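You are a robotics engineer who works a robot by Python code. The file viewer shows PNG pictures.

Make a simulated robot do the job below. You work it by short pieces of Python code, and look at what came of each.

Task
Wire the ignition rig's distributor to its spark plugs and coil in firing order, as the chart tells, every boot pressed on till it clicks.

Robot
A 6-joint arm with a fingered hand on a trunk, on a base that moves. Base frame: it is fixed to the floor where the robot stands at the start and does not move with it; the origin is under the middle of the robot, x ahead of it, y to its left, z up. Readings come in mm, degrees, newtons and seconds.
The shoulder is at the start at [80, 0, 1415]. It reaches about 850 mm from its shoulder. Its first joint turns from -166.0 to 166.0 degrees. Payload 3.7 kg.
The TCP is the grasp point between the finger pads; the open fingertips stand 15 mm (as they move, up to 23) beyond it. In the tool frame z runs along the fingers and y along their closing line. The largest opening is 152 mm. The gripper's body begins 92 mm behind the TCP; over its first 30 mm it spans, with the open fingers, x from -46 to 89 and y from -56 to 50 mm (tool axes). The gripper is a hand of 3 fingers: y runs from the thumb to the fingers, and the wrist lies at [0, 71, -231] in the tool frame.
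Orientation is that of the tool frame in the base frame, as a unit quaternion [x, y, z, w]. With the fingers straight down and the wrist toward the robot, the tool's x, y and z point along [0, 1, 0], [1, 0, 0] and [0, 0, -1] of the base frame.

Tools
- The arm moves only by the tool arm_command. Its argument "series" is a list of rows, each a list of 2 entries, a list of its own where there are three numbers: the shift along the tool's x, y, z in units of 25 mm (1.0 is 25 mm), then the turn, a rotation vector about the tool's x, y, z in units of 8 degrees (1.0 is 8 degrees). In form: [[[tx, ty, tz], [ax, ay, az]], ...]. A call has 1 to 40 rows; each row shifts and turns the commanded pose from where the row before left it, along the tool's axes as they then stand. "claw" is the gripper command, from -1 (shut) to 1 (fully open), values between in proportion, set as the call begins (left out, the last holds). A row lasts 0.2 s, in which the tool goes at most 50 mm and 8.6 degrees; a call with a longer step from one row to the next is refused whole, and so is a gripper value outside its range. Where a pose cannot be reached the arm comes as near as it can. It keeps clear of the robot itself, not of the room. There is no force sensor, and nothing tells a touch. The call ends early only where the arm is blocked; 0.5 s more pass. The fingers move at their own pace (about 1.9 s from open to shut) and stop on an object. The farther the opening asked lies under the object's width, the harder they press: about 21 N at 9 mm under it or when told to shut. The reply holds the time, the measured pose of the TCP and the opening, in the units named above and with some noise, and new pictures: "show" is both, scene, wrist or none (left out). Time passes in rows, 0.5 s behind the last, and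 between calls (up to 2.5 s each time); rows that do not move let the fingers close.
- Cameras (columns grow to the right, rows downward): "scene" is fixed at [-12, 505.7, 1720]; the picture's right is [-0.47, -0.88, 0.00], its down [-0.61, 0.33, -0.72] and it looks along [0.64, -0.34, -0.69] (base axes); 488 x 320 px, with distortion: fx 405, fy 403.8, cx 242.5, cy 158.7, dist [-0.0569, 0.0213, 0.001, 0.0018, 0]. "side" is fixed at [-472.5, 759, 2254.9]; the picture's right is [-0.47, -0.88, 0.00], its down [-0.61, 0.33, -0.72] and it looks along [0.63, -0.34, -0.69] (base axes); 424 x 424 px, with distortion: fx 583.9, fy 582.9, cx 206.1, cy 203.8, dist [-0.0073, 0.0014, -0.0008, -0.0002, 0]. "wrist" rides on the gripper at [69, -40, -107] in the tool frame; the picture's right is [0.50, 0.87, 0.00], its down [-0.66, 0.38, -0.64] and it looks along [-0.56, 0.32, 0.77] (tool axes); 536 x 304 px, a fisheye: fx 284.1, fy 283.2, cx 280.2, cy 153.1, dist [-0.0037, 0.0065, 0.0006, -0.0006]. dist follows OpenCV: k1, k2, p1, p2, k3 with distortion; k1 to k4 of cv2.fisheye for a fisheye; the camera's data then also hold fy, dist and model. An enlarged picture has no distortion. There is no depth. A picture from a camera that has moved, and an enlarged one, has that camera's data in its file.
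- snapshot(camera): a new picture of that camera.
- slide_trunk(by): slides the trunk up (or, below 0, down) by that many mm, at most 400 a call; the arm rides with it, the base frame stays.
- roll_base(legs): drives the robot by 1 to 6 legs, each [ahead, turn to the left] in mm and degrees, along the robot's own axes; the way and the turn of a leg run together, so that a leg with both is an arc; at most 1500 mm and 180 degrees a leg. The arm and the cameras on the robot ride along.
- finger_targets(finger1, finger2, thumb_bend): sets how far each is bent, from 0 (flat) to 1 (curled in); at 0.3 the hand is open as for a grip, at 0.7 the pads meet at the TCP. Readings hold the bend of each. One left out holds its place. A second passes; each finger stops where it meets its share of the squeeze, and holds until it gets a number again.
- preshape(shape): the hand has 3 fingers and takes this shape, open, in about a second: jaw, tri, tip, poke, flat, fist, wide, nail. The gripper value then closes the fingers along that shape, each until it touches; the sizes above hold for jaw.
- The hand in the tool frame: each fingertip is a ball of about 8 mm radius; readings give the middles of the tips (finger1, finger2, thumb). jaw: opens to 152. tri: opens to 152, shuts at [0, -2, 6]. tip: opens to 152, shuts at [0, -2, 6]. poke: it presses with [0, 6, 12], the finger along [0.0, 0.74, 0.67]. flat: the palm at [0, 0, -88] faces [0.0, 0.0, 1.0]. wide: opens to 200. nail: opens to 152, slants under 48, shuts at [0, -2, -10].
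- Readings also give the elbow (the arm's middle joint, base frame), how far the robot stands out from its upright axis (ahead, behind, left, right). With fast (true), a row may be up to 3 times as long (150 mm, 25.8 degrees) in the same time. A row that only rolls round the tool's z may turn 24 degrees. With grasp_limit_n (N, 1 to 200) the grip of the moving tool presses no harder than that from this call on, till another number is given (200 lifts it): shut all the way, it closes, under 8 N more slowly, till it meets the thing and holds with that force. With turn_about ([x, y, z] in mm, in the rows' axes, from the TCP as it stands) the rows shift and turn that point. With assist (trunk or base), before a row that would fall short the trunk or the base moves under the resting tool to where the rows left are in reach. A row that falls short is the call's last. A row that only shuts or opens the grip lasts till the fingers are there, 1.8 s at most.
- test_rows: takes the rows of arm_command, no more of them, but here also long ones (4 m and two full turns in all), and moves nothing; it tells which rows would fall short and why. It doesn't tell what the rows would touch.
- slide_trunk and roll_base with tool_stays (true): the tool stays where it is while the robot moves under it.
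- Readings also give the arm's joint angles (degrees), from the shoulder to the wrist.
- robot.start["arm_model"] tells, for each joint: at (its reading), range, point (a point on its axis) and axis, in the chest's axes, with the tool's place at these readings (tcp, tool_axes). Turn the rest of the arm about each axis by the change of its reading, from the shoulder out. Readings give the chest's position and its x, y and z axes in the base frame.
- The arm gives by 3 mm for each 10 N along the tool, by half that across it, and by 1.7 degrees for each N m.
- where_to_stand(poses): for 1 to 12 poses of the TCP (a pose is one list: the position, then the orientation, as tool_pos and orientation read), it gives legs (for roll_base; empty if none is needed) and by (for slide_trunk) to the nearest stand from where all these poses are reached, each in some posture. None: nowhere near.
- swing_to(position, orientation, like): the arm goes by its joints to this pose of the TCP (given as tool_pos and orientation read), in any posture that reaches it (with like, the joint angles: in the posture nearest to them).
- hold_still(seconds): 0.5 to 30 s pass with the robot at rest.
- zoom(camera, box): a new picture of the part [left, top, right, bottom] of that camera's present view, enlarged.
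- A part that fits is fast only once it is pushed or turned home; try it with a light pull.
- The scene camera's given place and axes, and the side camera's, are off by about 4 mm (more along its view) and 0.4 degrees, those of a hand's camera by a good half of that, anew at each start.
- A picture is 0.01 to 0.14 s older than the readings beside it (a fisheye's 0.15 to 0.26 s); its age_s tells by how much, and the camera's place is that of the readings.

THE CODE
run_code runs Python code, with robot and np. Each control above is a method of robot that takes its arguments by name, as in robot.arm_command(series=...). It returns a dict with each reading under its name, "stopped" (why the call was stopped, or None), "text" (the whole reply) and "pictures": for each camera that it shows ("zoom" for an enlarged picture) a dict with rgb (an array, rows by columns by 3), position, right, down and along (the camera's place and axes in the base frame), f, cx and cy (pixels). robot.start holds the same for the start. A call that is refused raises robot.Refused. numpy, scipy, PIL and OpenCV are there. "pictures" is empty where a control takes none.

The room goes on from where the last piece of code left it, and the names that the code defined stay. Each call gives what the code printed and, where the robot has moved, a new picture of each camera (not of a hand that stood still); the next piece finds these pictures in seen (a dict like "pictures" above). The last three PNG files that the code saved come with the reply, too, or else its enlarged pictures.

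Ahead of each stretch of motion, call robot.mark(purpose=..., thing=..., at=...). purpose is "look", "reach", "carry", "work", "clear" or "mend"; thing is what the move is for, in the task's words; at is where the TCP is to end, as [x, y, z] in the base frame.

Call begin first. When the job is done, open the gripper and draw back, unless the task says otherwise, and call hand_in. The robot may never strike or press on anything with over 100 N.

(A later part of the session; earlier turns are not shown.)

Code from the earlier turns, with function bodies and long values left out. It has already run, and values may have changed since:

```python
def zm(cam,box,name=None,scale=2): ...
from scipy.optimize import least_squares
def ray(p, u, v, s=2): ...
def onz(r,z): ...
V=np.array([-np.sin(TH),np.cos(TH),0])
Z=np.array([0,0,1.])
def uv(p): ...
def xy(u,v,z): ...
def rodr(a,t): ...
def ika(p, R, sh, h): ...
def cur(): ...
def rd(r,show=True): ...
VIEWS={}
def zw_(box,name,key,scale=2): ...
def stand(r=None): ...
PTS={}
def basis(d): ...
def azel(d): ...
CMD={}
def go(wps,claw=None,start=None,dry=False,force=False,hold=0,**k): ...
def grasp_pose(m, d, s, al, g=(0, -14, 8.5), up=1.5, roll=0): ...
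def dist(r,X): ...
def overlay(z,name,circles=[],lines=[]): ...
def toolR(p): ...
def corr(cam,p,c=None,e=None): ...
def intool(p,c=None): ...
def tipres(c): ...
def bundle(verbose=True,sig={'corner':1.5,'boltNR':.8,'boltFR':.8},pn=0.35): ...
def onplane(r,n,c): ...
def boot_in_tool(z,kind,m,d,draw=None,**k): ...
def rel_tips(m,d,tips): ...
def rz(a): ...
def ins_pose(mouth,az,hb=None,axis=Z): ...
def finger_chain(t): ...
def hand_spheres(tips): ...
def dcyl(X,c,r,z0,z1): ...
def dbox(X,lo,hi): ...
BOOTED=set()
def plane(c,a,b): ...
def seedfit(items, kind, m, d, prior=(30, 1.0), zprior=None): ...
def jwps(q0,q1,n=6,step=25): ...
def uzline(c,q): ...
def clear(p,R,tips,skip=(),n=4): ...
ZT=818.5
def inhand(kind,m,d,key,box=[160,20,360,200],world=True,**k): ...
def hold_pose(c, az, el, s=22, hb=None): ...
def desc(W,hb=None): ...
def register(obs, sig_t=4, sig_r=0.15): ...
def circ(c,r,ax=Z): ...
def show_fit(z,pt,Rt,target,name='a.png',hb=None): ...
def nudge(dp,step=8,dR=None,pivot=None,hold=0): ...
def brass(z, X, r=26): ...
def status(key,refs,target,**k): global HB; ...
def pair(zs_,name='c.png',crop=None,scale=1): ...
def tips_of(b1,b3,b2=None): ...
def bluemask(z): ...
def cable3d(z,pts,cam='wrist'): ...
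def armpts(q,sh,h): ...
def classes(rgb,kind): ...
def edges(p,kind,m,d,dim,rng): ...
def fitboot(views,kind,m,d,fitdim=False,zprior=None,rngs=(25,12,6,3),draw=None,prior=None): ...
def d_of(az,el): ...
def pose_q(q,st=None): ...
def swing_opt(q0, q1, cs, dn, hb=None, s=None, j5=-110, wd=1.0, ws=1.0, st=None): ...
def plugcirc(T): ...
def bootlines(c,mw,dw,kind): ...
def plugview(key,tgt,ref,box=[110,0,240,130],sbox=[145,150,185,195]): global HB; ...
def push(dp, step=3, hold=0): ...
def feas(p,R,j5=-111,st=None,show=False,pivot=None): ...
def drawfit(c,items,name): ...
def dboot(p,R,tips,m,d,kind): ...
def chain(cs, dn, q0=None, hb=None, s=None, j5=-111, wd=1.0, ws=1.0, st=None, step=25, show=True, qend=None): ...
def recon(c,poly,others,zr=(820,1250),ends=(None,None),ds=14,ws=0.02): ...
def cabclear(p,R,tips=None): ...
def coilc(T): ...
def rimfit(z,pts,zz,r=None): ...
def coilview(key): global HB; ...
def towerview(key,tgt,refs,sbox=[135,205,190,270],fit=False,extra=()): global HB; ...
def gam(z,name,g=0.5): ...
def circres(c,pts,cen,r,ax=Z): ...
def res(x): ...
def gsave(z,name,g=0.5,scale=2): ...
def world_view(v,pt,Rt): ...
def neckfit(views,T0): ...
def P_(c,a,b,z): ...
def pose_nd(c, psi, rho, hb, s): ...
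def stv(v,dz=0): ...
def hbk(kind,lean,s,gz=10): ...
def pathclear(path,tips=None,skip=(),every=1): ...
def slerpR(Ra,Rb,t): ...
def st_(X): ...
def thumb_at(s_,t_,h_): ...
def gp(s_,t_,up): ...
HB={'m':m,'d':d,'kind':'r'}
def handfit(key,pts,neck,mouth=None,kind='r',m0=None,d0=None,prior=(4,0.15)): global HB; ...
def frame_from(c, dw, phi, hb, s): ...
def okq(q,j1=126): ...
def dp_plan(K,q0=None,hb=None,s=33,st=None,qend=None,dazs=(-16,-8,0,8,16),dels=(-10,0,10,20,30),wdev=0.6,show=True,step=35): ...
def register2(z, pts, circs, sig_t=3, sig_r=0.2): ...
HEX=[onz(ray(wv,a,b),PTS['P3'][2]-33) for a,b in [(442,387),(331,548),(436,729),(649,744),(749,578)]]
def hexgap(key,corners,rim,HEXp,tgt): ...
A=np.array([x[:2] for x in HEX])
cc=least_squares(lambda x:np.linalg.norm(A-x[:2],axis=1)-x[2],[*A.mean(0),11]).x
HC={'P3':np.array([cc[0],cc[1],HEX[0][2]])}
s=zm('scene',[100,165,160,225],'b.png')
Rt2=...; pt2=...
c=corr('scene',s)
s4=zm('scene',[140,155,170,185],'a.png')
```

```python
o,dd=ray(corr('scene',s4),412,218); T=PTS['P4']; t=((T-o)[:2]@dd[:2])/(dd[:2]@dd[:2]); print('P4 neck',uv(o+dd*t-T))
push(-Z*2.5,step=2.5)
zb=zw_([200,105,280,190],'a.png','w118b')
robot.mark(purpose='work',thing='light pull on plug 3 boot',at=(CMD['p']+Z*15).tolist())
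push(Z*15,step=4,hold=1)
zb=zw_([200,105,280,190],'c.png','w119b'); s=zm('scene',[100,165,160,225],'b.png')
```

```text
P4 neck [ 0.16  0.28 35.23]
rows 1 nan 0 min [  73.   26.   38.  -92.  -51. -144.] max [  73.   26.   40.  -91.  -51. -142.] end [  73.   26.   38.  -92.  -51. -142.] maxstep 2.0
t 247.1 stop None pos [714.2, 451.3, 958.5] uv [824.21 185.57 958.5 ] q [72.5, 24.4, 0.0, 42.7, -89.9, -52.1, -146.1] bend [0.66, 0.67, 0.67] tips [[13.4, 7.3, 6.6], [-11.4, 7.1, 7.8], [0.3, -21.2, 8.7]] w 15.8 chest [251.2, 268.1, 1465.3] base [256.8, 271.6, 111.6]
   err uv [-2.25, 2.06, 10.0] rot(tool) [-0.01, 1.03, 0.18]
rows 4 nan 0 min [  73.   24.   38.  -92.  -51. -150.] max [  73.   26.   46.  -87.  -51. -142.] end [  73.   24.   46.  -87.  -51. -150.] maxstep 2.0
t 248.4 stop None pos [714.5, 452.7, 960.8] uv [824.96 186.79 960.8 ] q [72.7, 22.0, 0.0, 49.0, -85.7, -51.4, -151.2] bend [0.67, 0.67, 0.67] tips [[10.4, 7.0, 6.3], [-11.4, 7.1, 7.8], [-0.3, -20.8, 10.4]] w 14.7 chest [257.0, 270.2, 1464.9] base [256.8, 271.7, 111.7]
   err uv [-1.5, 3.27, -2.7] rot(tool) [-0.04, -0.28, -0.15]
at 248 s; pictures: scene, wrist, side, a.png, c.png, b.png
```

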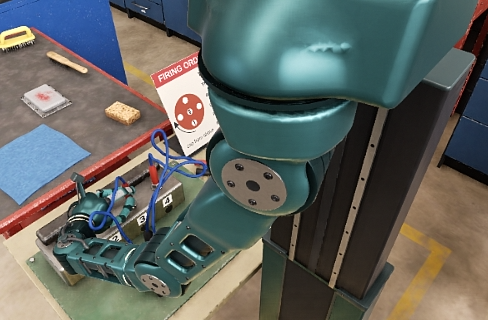

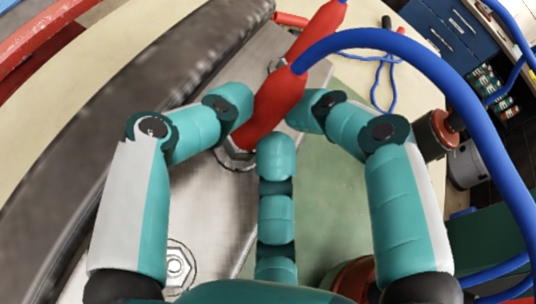

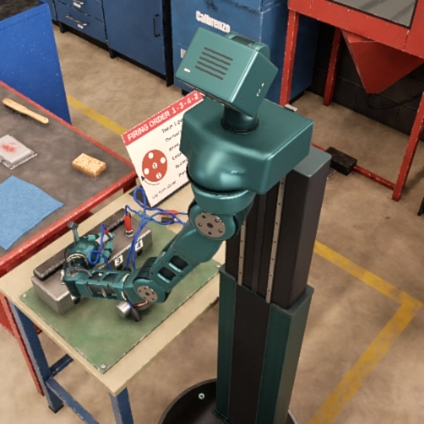

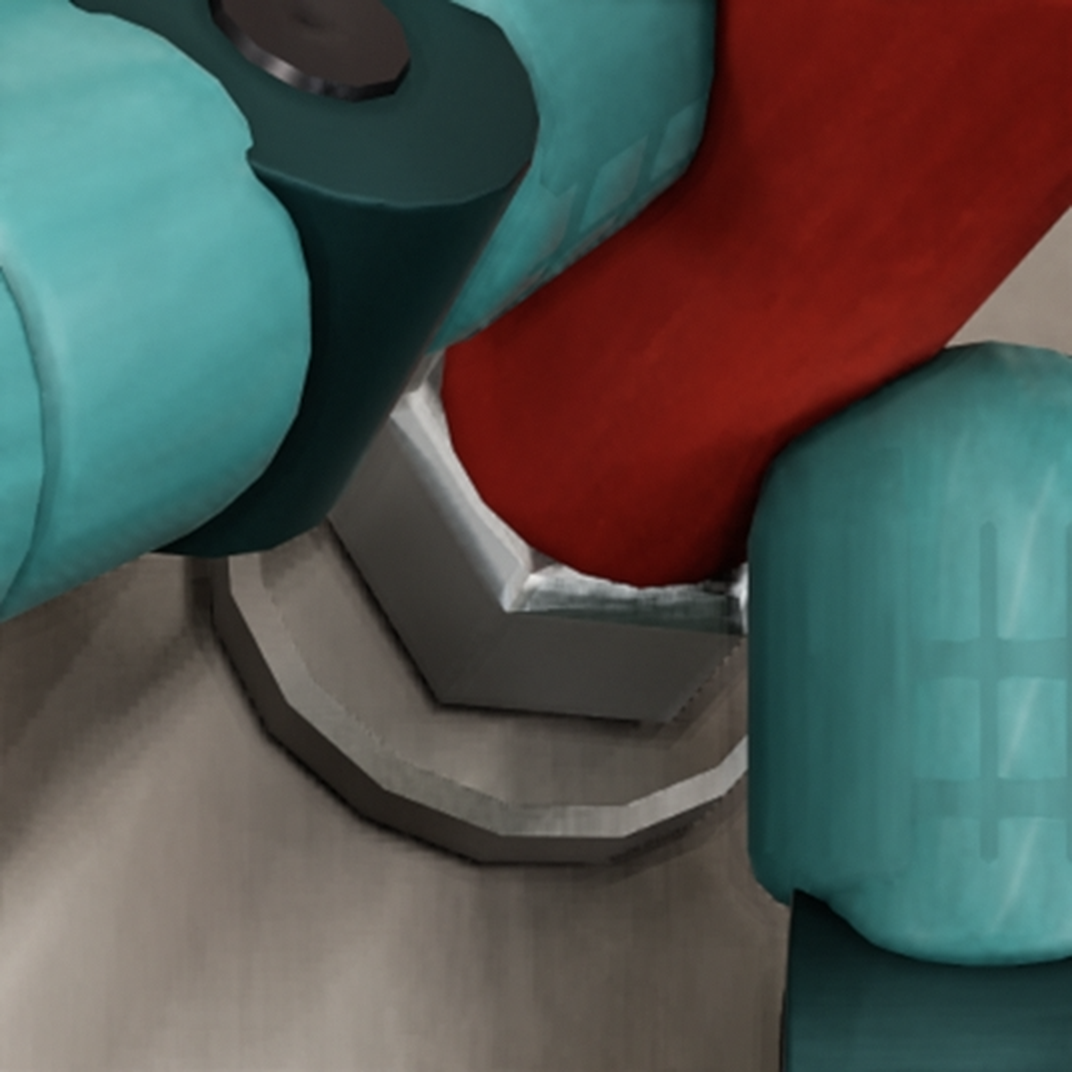

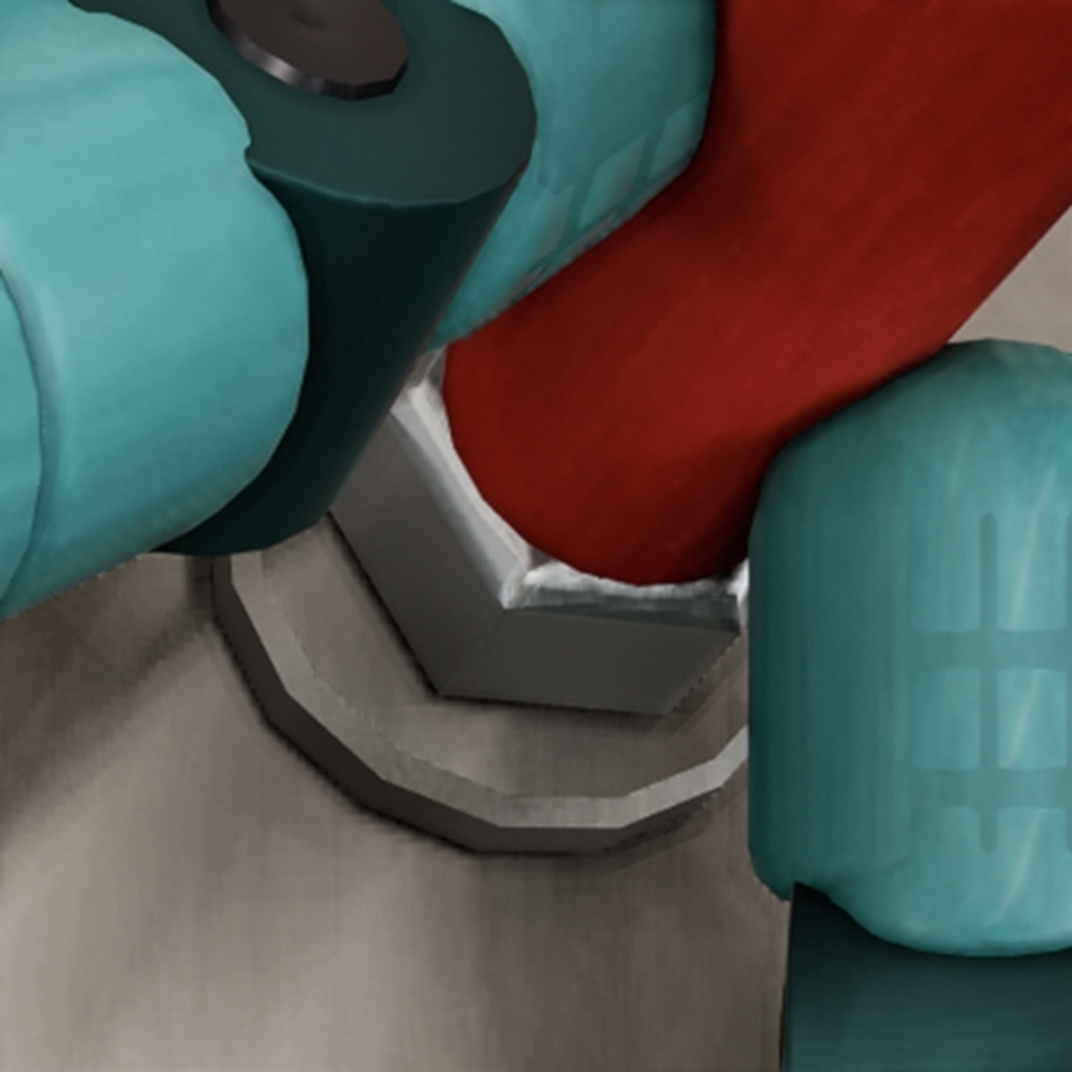

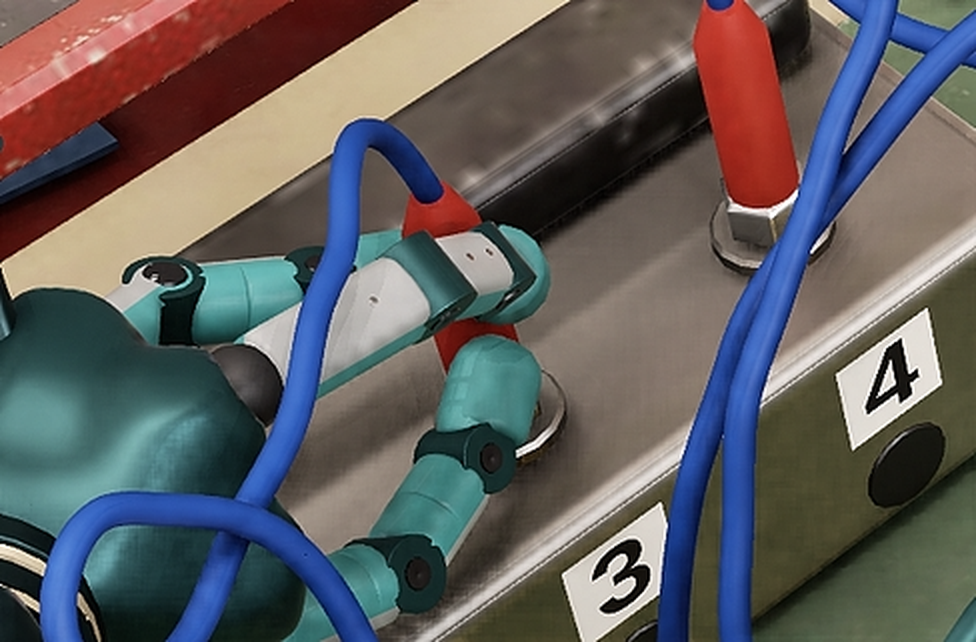

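```python
BOOTED.add('P3')
p,R=cur(); print(clear(p,R,tips_of(0.62,0.55),n=4))
robot.mark(purpose='clear',thing='plug 3 boot',at=(p+V*90+Z*50).tolist())
rd(robot.finger_targets(finger1=0.63,finger2=0.63,thumb_bend=0.55))
s=zm('scene',[60,160,170,270],'b.png'); s2=zm('side',[60,200,170,330],'c.png'); z=zw_([0,0,536,304],'a.png','w120')
```

```text
{'P3': 0.1, 'P3hex': 6.7, 'block': 15.0, 'P2': 18.2}
t 249.6 stop None pos [714.1, 451.1, 963.6] uv [824.05 185.42 963.6 ] q [72.7, 22.1, 0.0, 49.1, -86.0, -51.5, -151.4] bend [0.63, 0.63, 0.55] tips [[19.1, 11.8, 6.5], [-18.4, 9.7, 7.4], [0.1, -37.5, 7.9]] w 38.5 chest [255.5, 269.5, 1467.1] base [256.8, 271.6, 111.6]
at 250 s; pictures: scene, wrist, side, b.png, c.png, a.png
```

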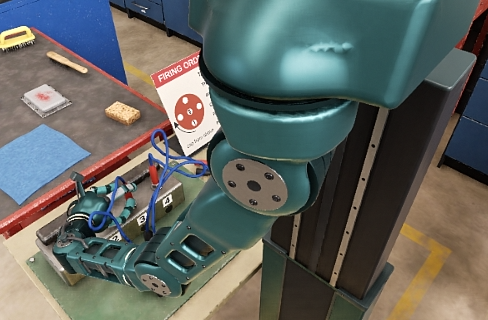

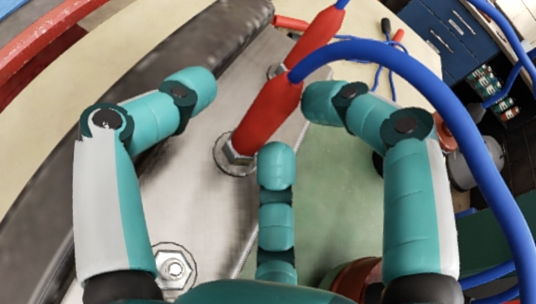

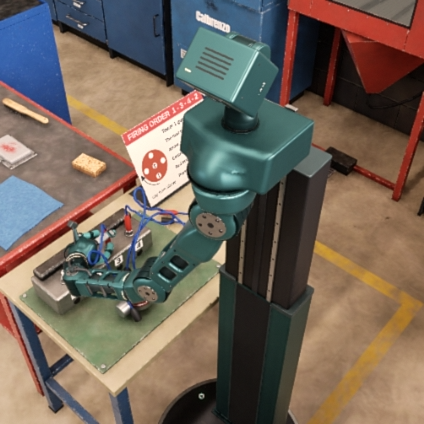

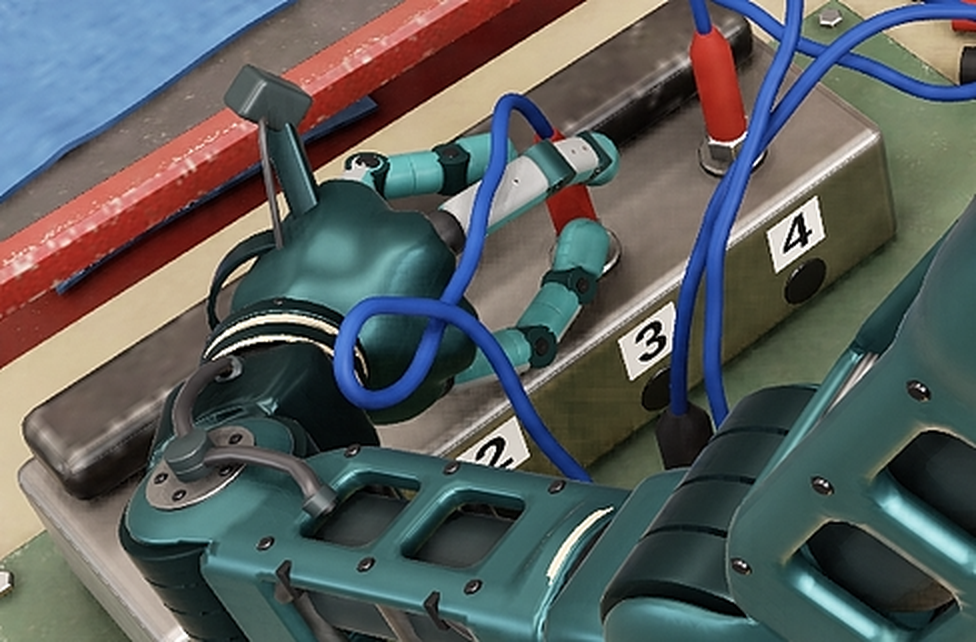

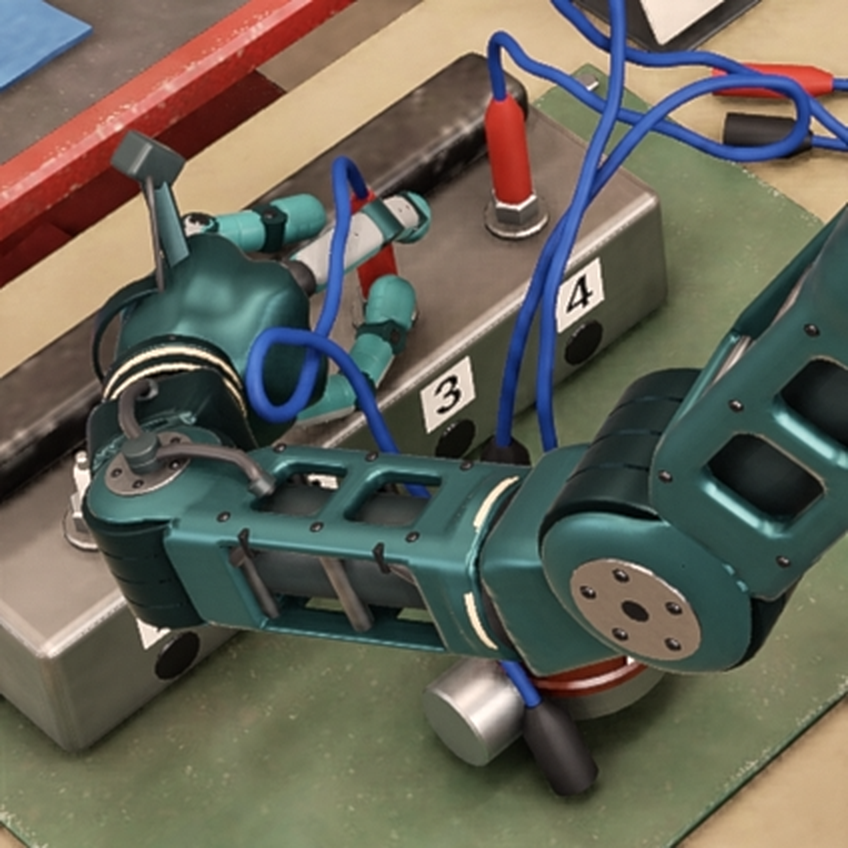

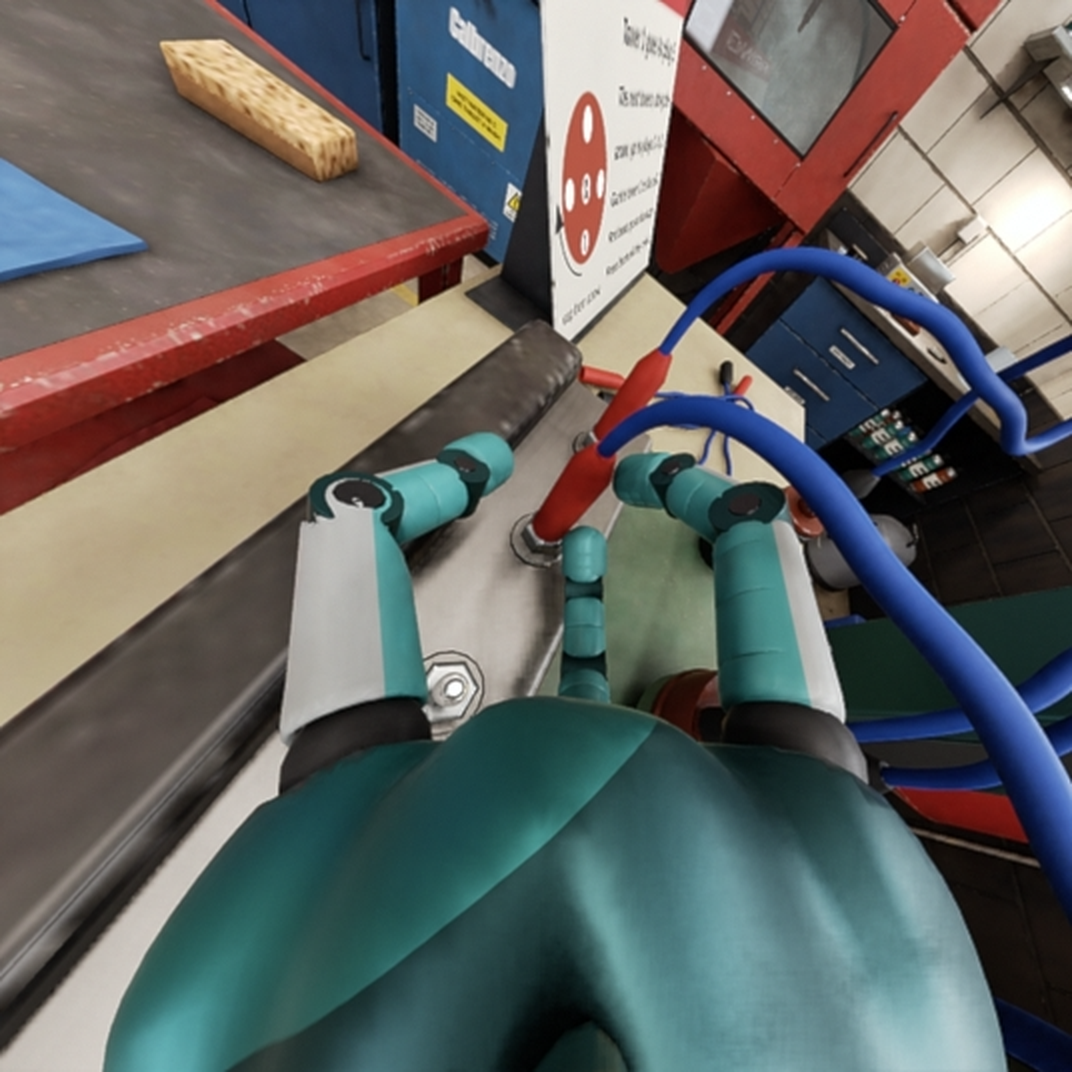

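```python
p0,R0=cur()
c2=corr('side',s2)
mk,dk,e=seedfit([(c2,[(524,708),(523,745),(555,790),(575,797),(597,780),(595,760),(570,718),(543,700)],(532,706),None)],'k',onz(ray(c2,577,778),ZT+12),d_of(-10,50),prior=(30,1.0),zprior=(ZT+6+26,2,5))
print(uv(mk),azel(dk),e,uv(mk+dk*46.5))
R1=rodr(Z,np.radians(8))@R0; R2=rodr(Z,np.radians(20))@R0
wps=[(xy(827,235,982),R0,20),(xy(822,320,1015),R1,30),(xy(770,400,1030),R2,35)]
path=go(wps,dry=True); print(pathclear(path[1:]))
```

```text
[618.94 262.88 829.4 ] (14.7, 65.0) 0.4 [637.92 267.88 871.55]
rows 9 nan 0 min [  44.   17.   47.  -87.  -63. -170.] max [  73.   26.   72.  -74.  -51. -150.] end [  44.   17.   72.  -74.  -63. -170.] maxstep 6.0
[('P3', (1.9, 0)), ('P2', (9.4, 2)), ('P3hex', (20.3, 0)), ('P1', (21.7, 0)), ('P2hex', (22.6, 1)), ('block', (24.4, 0)), ('cover', (30.2, 0))]
at 250 s; pictures: scene, wrist, side
```

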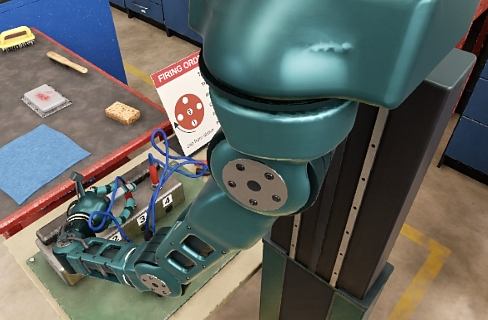

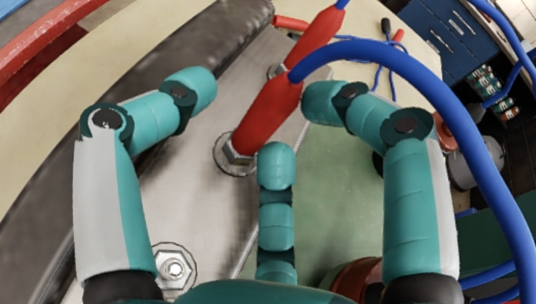

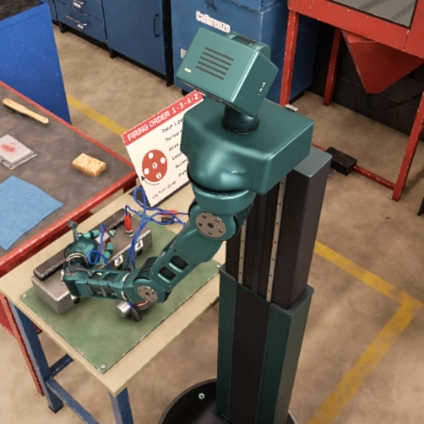

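```python
sh,h=stand()
for lean in (25,32,45):
    hb=hbk('k',lean,22)
    for psi in (-45,-60,-75,-90):
        o=[]
        for dz in (-21,20):
            p,R=ins_pose(PTS['T3']+Z*dz,psi,hb); o.append([q.round().tolist() for q in ika(p,R,sh,h) if q[4]<55])
        p,R=ins_pose(PTS['T3']-Z*21,psi,hb)
        print('T3',lean,psi,o,clear(p,R,tips_of(0.67,0.65),skip=('T3',),n=3))
for lean in (25,32,45):
    hb=hbk('k',lean,22)
    for psi in (0,-20,-45):
        p,R=ins_pose(mk,psi,hb,axis=dk); print('pick',lean,psi,[q.round().tolist() for q in ika(p,R,sh,h)],azel(R[:,2]),clear(p,R,tips_of(0.688,0.55),n=3))
```

```text
T3 25 -45 [[[52.0, -21.0, 96.0, 102.0, 40.0, 17.0], [52.0, -21.0, 96.0, -78.0, -40.0, -163.0]], [[52.0, -23.0, 107.0, 111.0, 43.0, 5.0], [52.0, -23.0, 107.0, -69.0, -43.0, -175.0]]] {'cap': -1.4, 'TC': 3.1, 'T1': 9.0}
T3 25 -60 [[[47.0, -12.0, 89.0, -75.0, -60.0, -160.0]], [[47.0, -13.0, 100.0, -70.0, -63.0, -169.0]]] {'cap': 0.4, 'TC': 9.1, 'T1': 15.2}
T3 25 -75 [[[47.0, -1.0, 79.0, -74.0, -74.0, -156.0]], [[47.0, -3.0, 90.0, -71.0, -77.0, -165.0]]] {'cap': 1.8, 'TC': 15.0, 'T1': 18.0}
T3 25 -90 [[[50.0, 9.0, 66.0, -72.0, -85.0, -150.0]], [[50.0, 7.0, 78.0, -71.0, -88.0, -159.0]]] {'cap': 3.5, 'TC': 18.8, 'T1': 22.3}
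T3 32 -45 [[[57.0, -22.0, 103.0, 118.0, 36.0, 4.0], [57.0, -22.0, 103.0, -62.0, -36.0, -176.0]], [[57.0, -24.0, 113.0, 127.0, 41.0, -8.0], [57.0, -24.0, 113.0, -53.0, -41.0, 172.0]]] {'TC': 1.2, 'cap': 1.8, 'T1': 10.4}
T3 32 -60 [[[50.0, -13.0, 97.0, -66.0, -57.0, -166.0]], [[50.0, -15.0, 107.0, -61.0, -61.0, -175.0]]] {'cap': 2.8, 'TC': 7.6, 'T1': 14.7}
T3 32 -75 [[[50.0, -4.0, 88.0, -67.0, -72.0, -160.0]], [[50.0, -5.0, 98.0, -64.0, -75.0, -168.0]]] {'cap': 3.8, 'TC': 13.5, 'T1': 16.8}
T3 32 -90 [[[52.0, 6.0, 76.0, -67.0, -83.0, -153.0]], [[52.0, 5.0, 87.0, -66.0, -87.0, -161.0]]] {'cap': 5.6, 'TC': 18.6, 'T1': 20.8}
T3 45 -45 [[[69.0, -22.0, 112.0, -26.0, -37.0, 154.0], [69.0, -22.0, 112.0, 154.0, 37.0, -26.0]], [[69.0, -22.0, 121.0, -22.0, -45.0, 148.0], [69.0, -22.0, 121.0, 158.0, 45.0, -32.0]]] {'TC': -2.6, 'cap': 6.8, 'T1': 11.9}
T3 45 -60 [[[60.0, -15.0, 108.0, 135.0, 53.0, -0.0], [60.0, -15.0, 108.0, -45.0, -53.0, 180.0]], [[60.0, -15.0, 117.0, -41.0, -60.0, 173.0]]] {'TC': 3.9, 'cap': 6.8, 'T1': 13.3}
T3 45 -75 [[[56.0, -7.0, 101.0, -52.0, -68.0, -167.0]], [[56.0, -7.0, 109.0, -50.0, -73.0, -174.0]]] {'cap': 7.6, 'TC': 10.5, 'T1': 14.6}
T3 45 -90 [[[57.0, 1.0, 92.0, -56.0, -79.0, -158.0]], [[57.0, 1.0, 101.0, -55.0, -84.0, -165.0]]] {'cap': 8.8, 'TC': 16.6, 'T1': 18.0}
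pick 25 0 [[110.0, -22.0, 98.0, 51.0, -63.0, 35.0], [110.0, -22.0, 98.0, -129.0, 63.0, -145.0]] (-7.7, -48.6) {'cap': -22.3, 'T1': -5.0, 'T3': 11.0}
pick 25 -20 [[75.0, -25.0, 99.0, 8.0, -28.0, 99.0], [75.0, -25.0, 99.0, -172.0, 28.0, -81.0]] (-34.5, -43.4) {'cap': -11.5, 'T1': 3.6, 'board': 13.5}
pick 25 -45 [[49.0, -13.0, 86.0, 131.0, 51.0, -7.0], [49.0, -13.0, 86.0, -49.0, -51.0, 173.0]] (-60.9, -34.2) {'cap': -1.2, 'board': 10.5, 'T1': 13.4}
pick 32 0 [[107.0, -20.0, 100.0, 45.0, -68.0, 48.0], [107.0, -20.0, 100.0, -135.0, 68.0, -132.0]] (-9.9, -55.5) {'cap': -25.4, 'T1': -4.9, 'T3': 8.6}
pick 32 -20 [[79.0, -22.0, 102.0, 12.0, -39.0, 98.0], [79.0, -22.0, 102.0, -168.0, 39.0, -82.0]] (-38.4, -49.9) {'cap': -15.3, 'T1': 1.8, 'board': 13.8}
pick 32 -45 [[55.0, -13.0, 90.0, -38.0, -52.0, 165.0], [55.0, -13.0, 90.0, 142.0, 52.0, -15.0]] (-65.0, -40.4) {'cap': -2.9, 'board': 10.8, 'T1': 11.8}
pick 45 0 [[103.0, -13.0, 101.0, 37.0, -79.0, 66.0], [103.0, -13.0, 101.0, -143.0, 79.0, -114.0]] (-17.1, -68.1) {'cap': -31.4, 'T1': 1.0, 'TC': 1.5}
pick 45 -20 [[84.0, -16.0, 104.0, 17.0, -58.0, 101.0], [84.0, -16.0, 104.0, -163.0, 58.0, -79.0]] (-49.2, -61.4) {'cap': -22.1, 'T1': -0.2, 'T3': 10.7}
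pick 45 -45 [[65.0, -11.0, 96.0, -20.0, -58.0, 152.0], [65.0, -11.0, 96.0, 160.0, 58.0, -28.0]] (-75.2, -51.3) {'cap': -9.7, 'T1': 5.4, 'board': 11.3}
at 250 s; pictures: none, as the robot has not moved
```

```python
hbK=hbk('k',25,22)
p3,R3=ins_pose(xy(690,385,935),-68,hbK)
wps=[(xy(827,235,982),R0,20),(xy(820,320,1010),R0,30),(xy(775,392,1000),slerpR(R0,R3,0.5),35),(p3,R3,30)]
path=go(wps,dry=True); print(pathclear(path[1:]))
if path:
    robot.mark(purpose='reach',thing='black boot of lead 3',at=p3.tolist())
    go(wps)
    s=zm('scene',[90,160,200,310],'b.png'); s2=zm('side',[80,200,180,340],'c.png'); z=zw_([0,0,536,304],'a.png','w121'); VIEWS['s121']=s; VIEWS['d121']=s2
```

```text
rows 12 nan 0 min [  35.   14.   41.  -87.  -79. -155.] max [  73.   32.   65.  -73.  -51. -150.] end [  35.   14.   65.  -73.  -79. -155.] maxstep 6.0
[('P3', (2.3, 0)), ('P2', (8.4, 2)), ('P3hex', (20.8, 0)), ('P1', (21.7, 0)), ('P2hex', (22.7, 1)), ('block', (24.7, 0)), ('cover', (30.4, 0))]
rows 12 nan 0 min [  35.   14.   41.  -87.  -79. -155.] max [  73.   32.   65.  -73.  -51. -150.] end [  35.   14.   65.  -73.  -79. -155.] maxstep 6.0
t 252.4 stop None pos [503.7, 589.7, 959.9] uv [672.33 386.56 959.9 ] q [35.0, 13.6, 0.0, 65.2, -72.8, -78.9, -154.9] bend [0.63, 0.63, 0.55] tips [[18.8, 10.7, 7.5], [-18.8, 10.9, 6.3], [-0.1, -36.7, 7.1]] w 36.8 chest [255.1, 269.0, 1467.1] base [256.8, 271.7, 111.7]
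   err uv [0.1, -1.03, -1.33] rot(tool) [0.29, -0.18, 0.18]
at 252 s; pictures: scene, wrist, side, b.png, c.png, a.png
```

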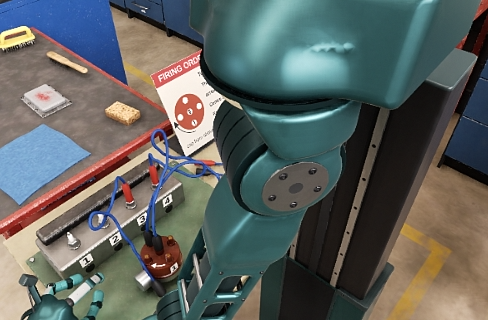

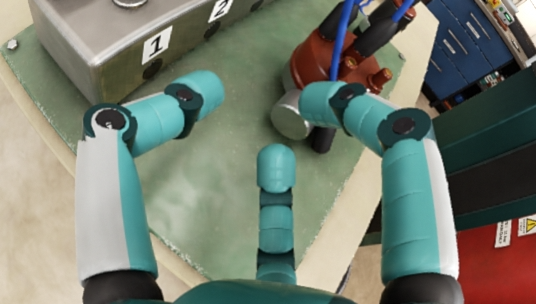

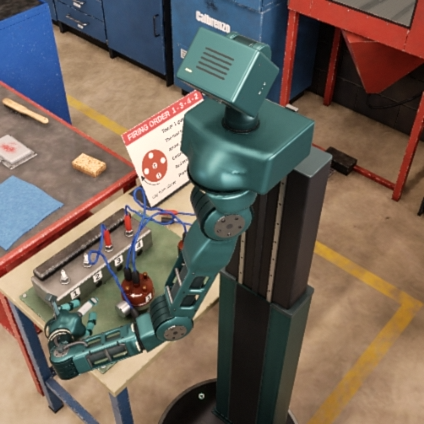

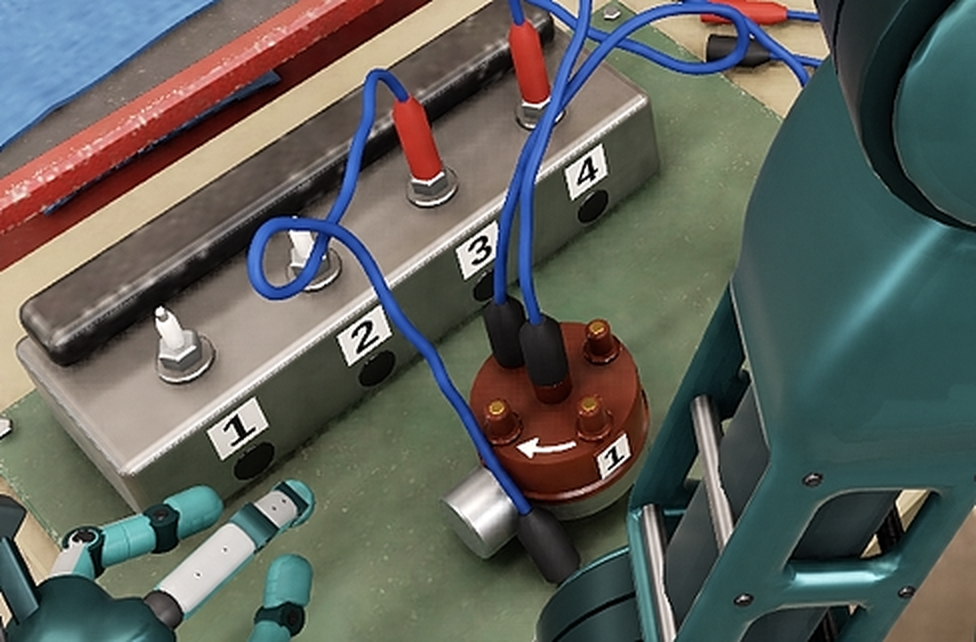

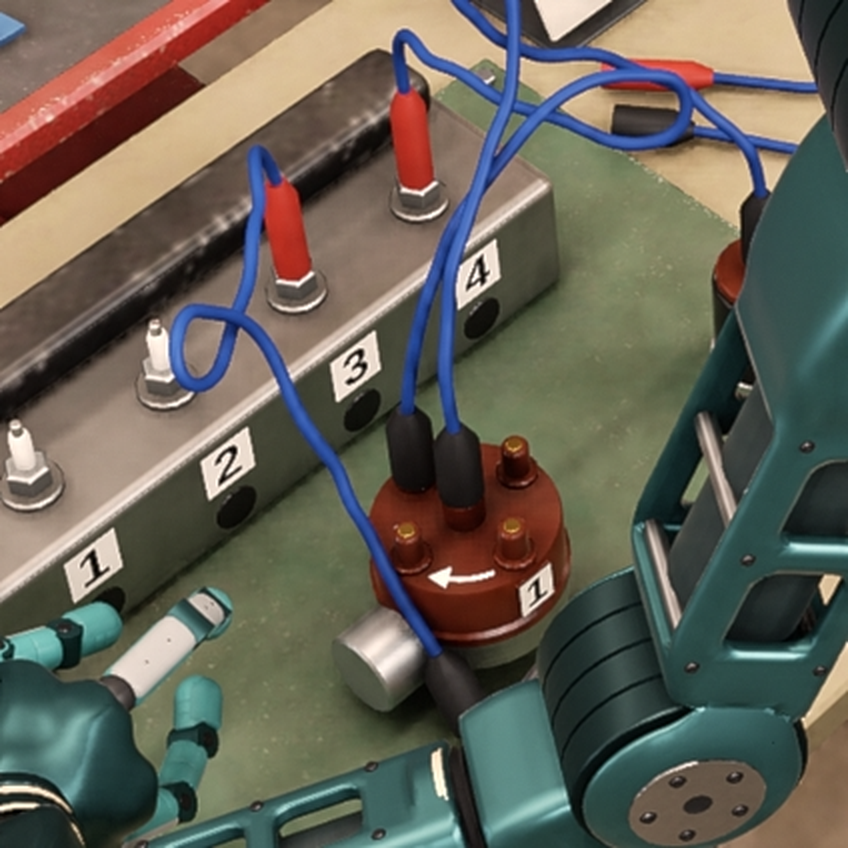

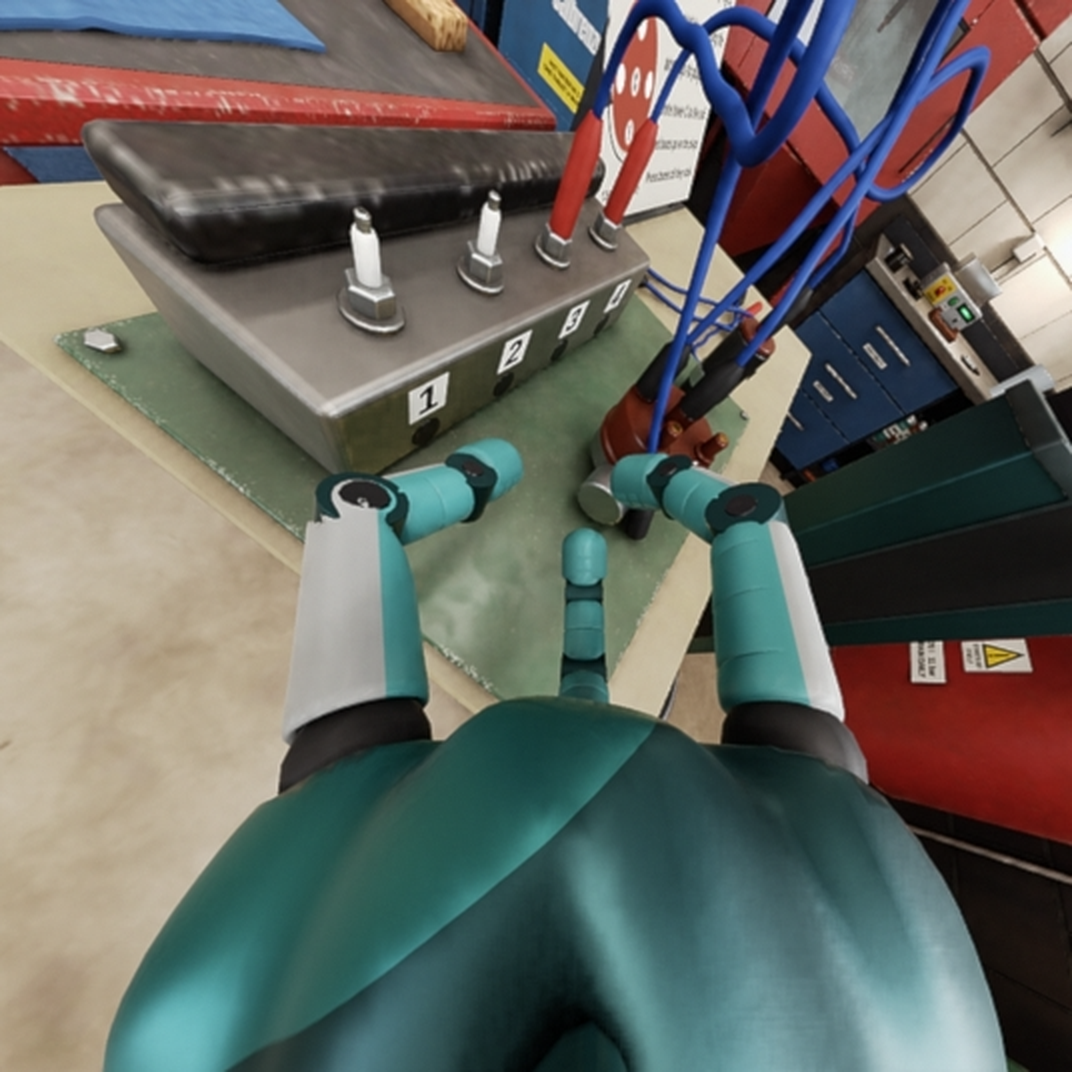

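```python
s=zm('scene',[128,252,188,302],'b.png'); s2=zm('side',[110,275,165,330],'c.png'); z=zw_([260,70,380,170],'a.png','w122'); VIEWS['s122']=s; VIEWS['d122']=s2
```

```text
at 252 s; pictures: b.png, c.png, a.png
```

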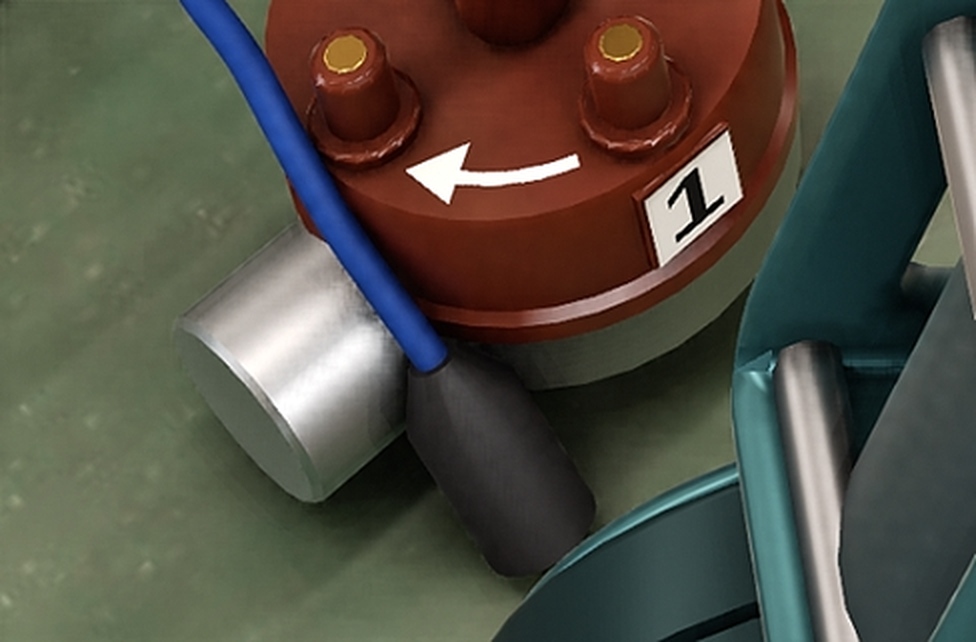

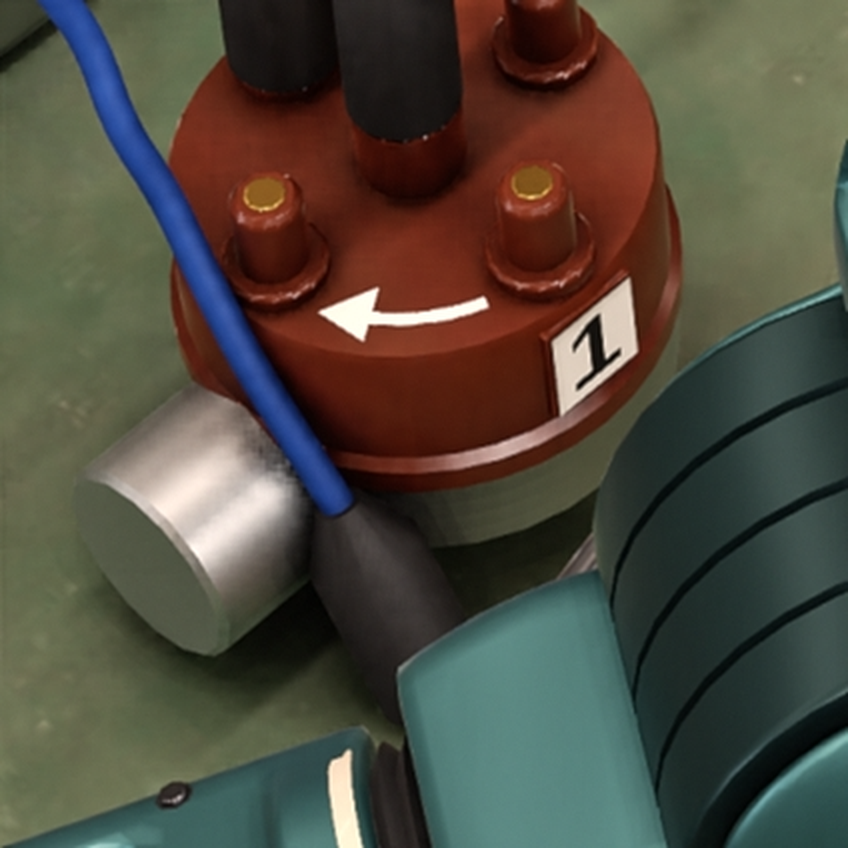

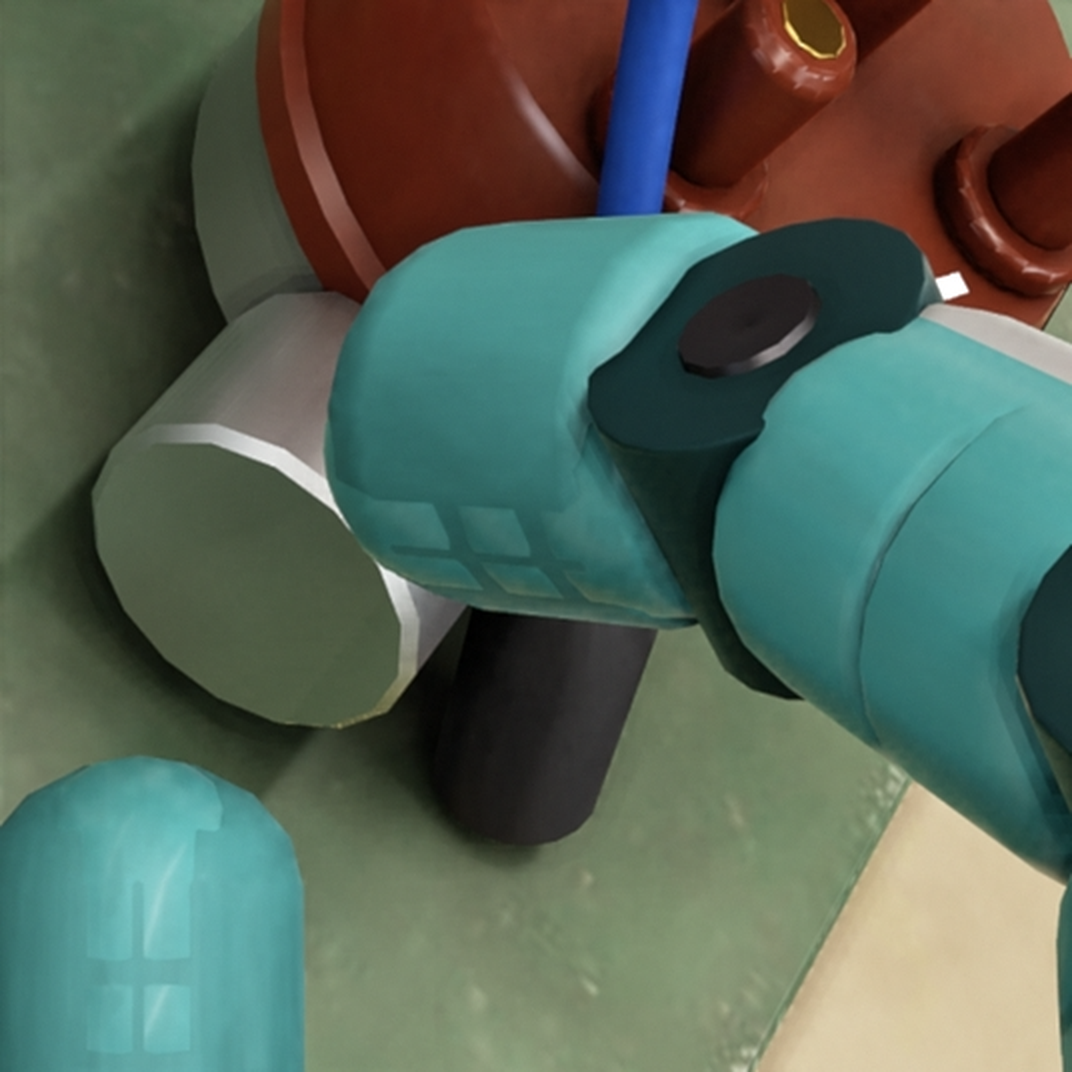

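```python
z=VIEWS['w122']; sc=corr('scene',VIEWS['s122']); sd=corr('side',VIEWS['d122'])
pt,Rt=register2(z,[(z,PTS['T3'],813,22)],[]); wv=world_view(z,pt,Rt)
mk,dk,e=seedfit([(sc,[(410,372),(406,432),(450,510),(490,570),(515,578),(545,570),(590,535),(596,508),(560,445),(512,370),(450,345)],(430,357),None),
  (sd,[(316,515),(310,578),(350,645),(390,715),(415,525),(440,580),(360,492)],(337,502),None),
  (wv,[(465,630),(437,750),(437,790),(480,835),(535,845),(580,828),(597,800),(650,640)],None,None)],'k',mk,dk,prior=(30,1.0))
print('boot',uv(mk),azel(dk),e,'neck',uv(mk+dk*46.5))
cs_=[(175,325),(172,350),(200,400),(250,465),(300,500),(322,500)]; cd_=[(80,480),(78,510),(100,560),(150,625),(190,652),(215,656)]; cw_=[(92,495),(100,560),(150,640),(225,700),(290,724),(340,728),(388,712),(130,440)]
f=lambda x:np.concatenate([circres(v,P,xy(*x[:3]),x[3],V) for v,P in ((sc,cs_),(sd,cd_),(wv,cw_))])
r_=least_squares(f,[663,300,855,18]); print('can end',r_.x,r_.fun.round(1)); CAN=r_.x
T=PTS['TC']
for nm,items,z0 in (('body base',[(sc,[(530,391),(620,375),(700,335),(745,295)]),(sd,[(440,547),(520,533),(590,495)]),(wv,[(205,100),(190,170),(205,270),(225,318)])],824.5),('flange low',[(sc,[(450,337),(540,342),(620,320),(700,270),(790,140)]),(sd,[(360,485),(450,490),(540,465),(640,380),(682,270)]),(wv,[(258,60),(280,190),(320,280)])],875),('cap top',[(sc,[(360,198),(450,220),(550,212),(620,195),(740,70)]),(sd,[(290,335),(380,355),(470,347),(620,250),(660,150),(170,165)])],911)):
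    r_=least_squares(lambda x:np.concatenate([circres(v,P,np.array([T[0],T[1],x[0]]),x[1]) for v,P in items]),[z0,47]); print(nm,r_.x,np.std(r_.fun).round(2))
drawfit(sc,[('k',mk,dk)],'b.png'); drawfit(wv,[('k',mk,dk)],'a.png')
```

```text
reg shift uv [2.69, -1.04, 1.19] rot [-0.01, -0.01, 0.03] res [0.0, -0.0, 0.0]
boot [617.31 264.4  832.42] (7.8, 63.8) 1.45 neck [637.61 267.18 874.16]
can end [662.38 294.5  860.3   21.01] [-0.1  0.6  1.5  2.8 -1.2  3.1 -0.7 -2.5 -2.9 -0.8 -0.4  0.4  1.3  0.8 -0.1 -0.6 -1.1 -0.9 -0.6  1.4]
body base [852.3   46.97] 0.48
flange low [872.83  48.46] 0.38
cap top [910.53  46.06] 0.77
at 252 s; pictures: b.png, a.png
```

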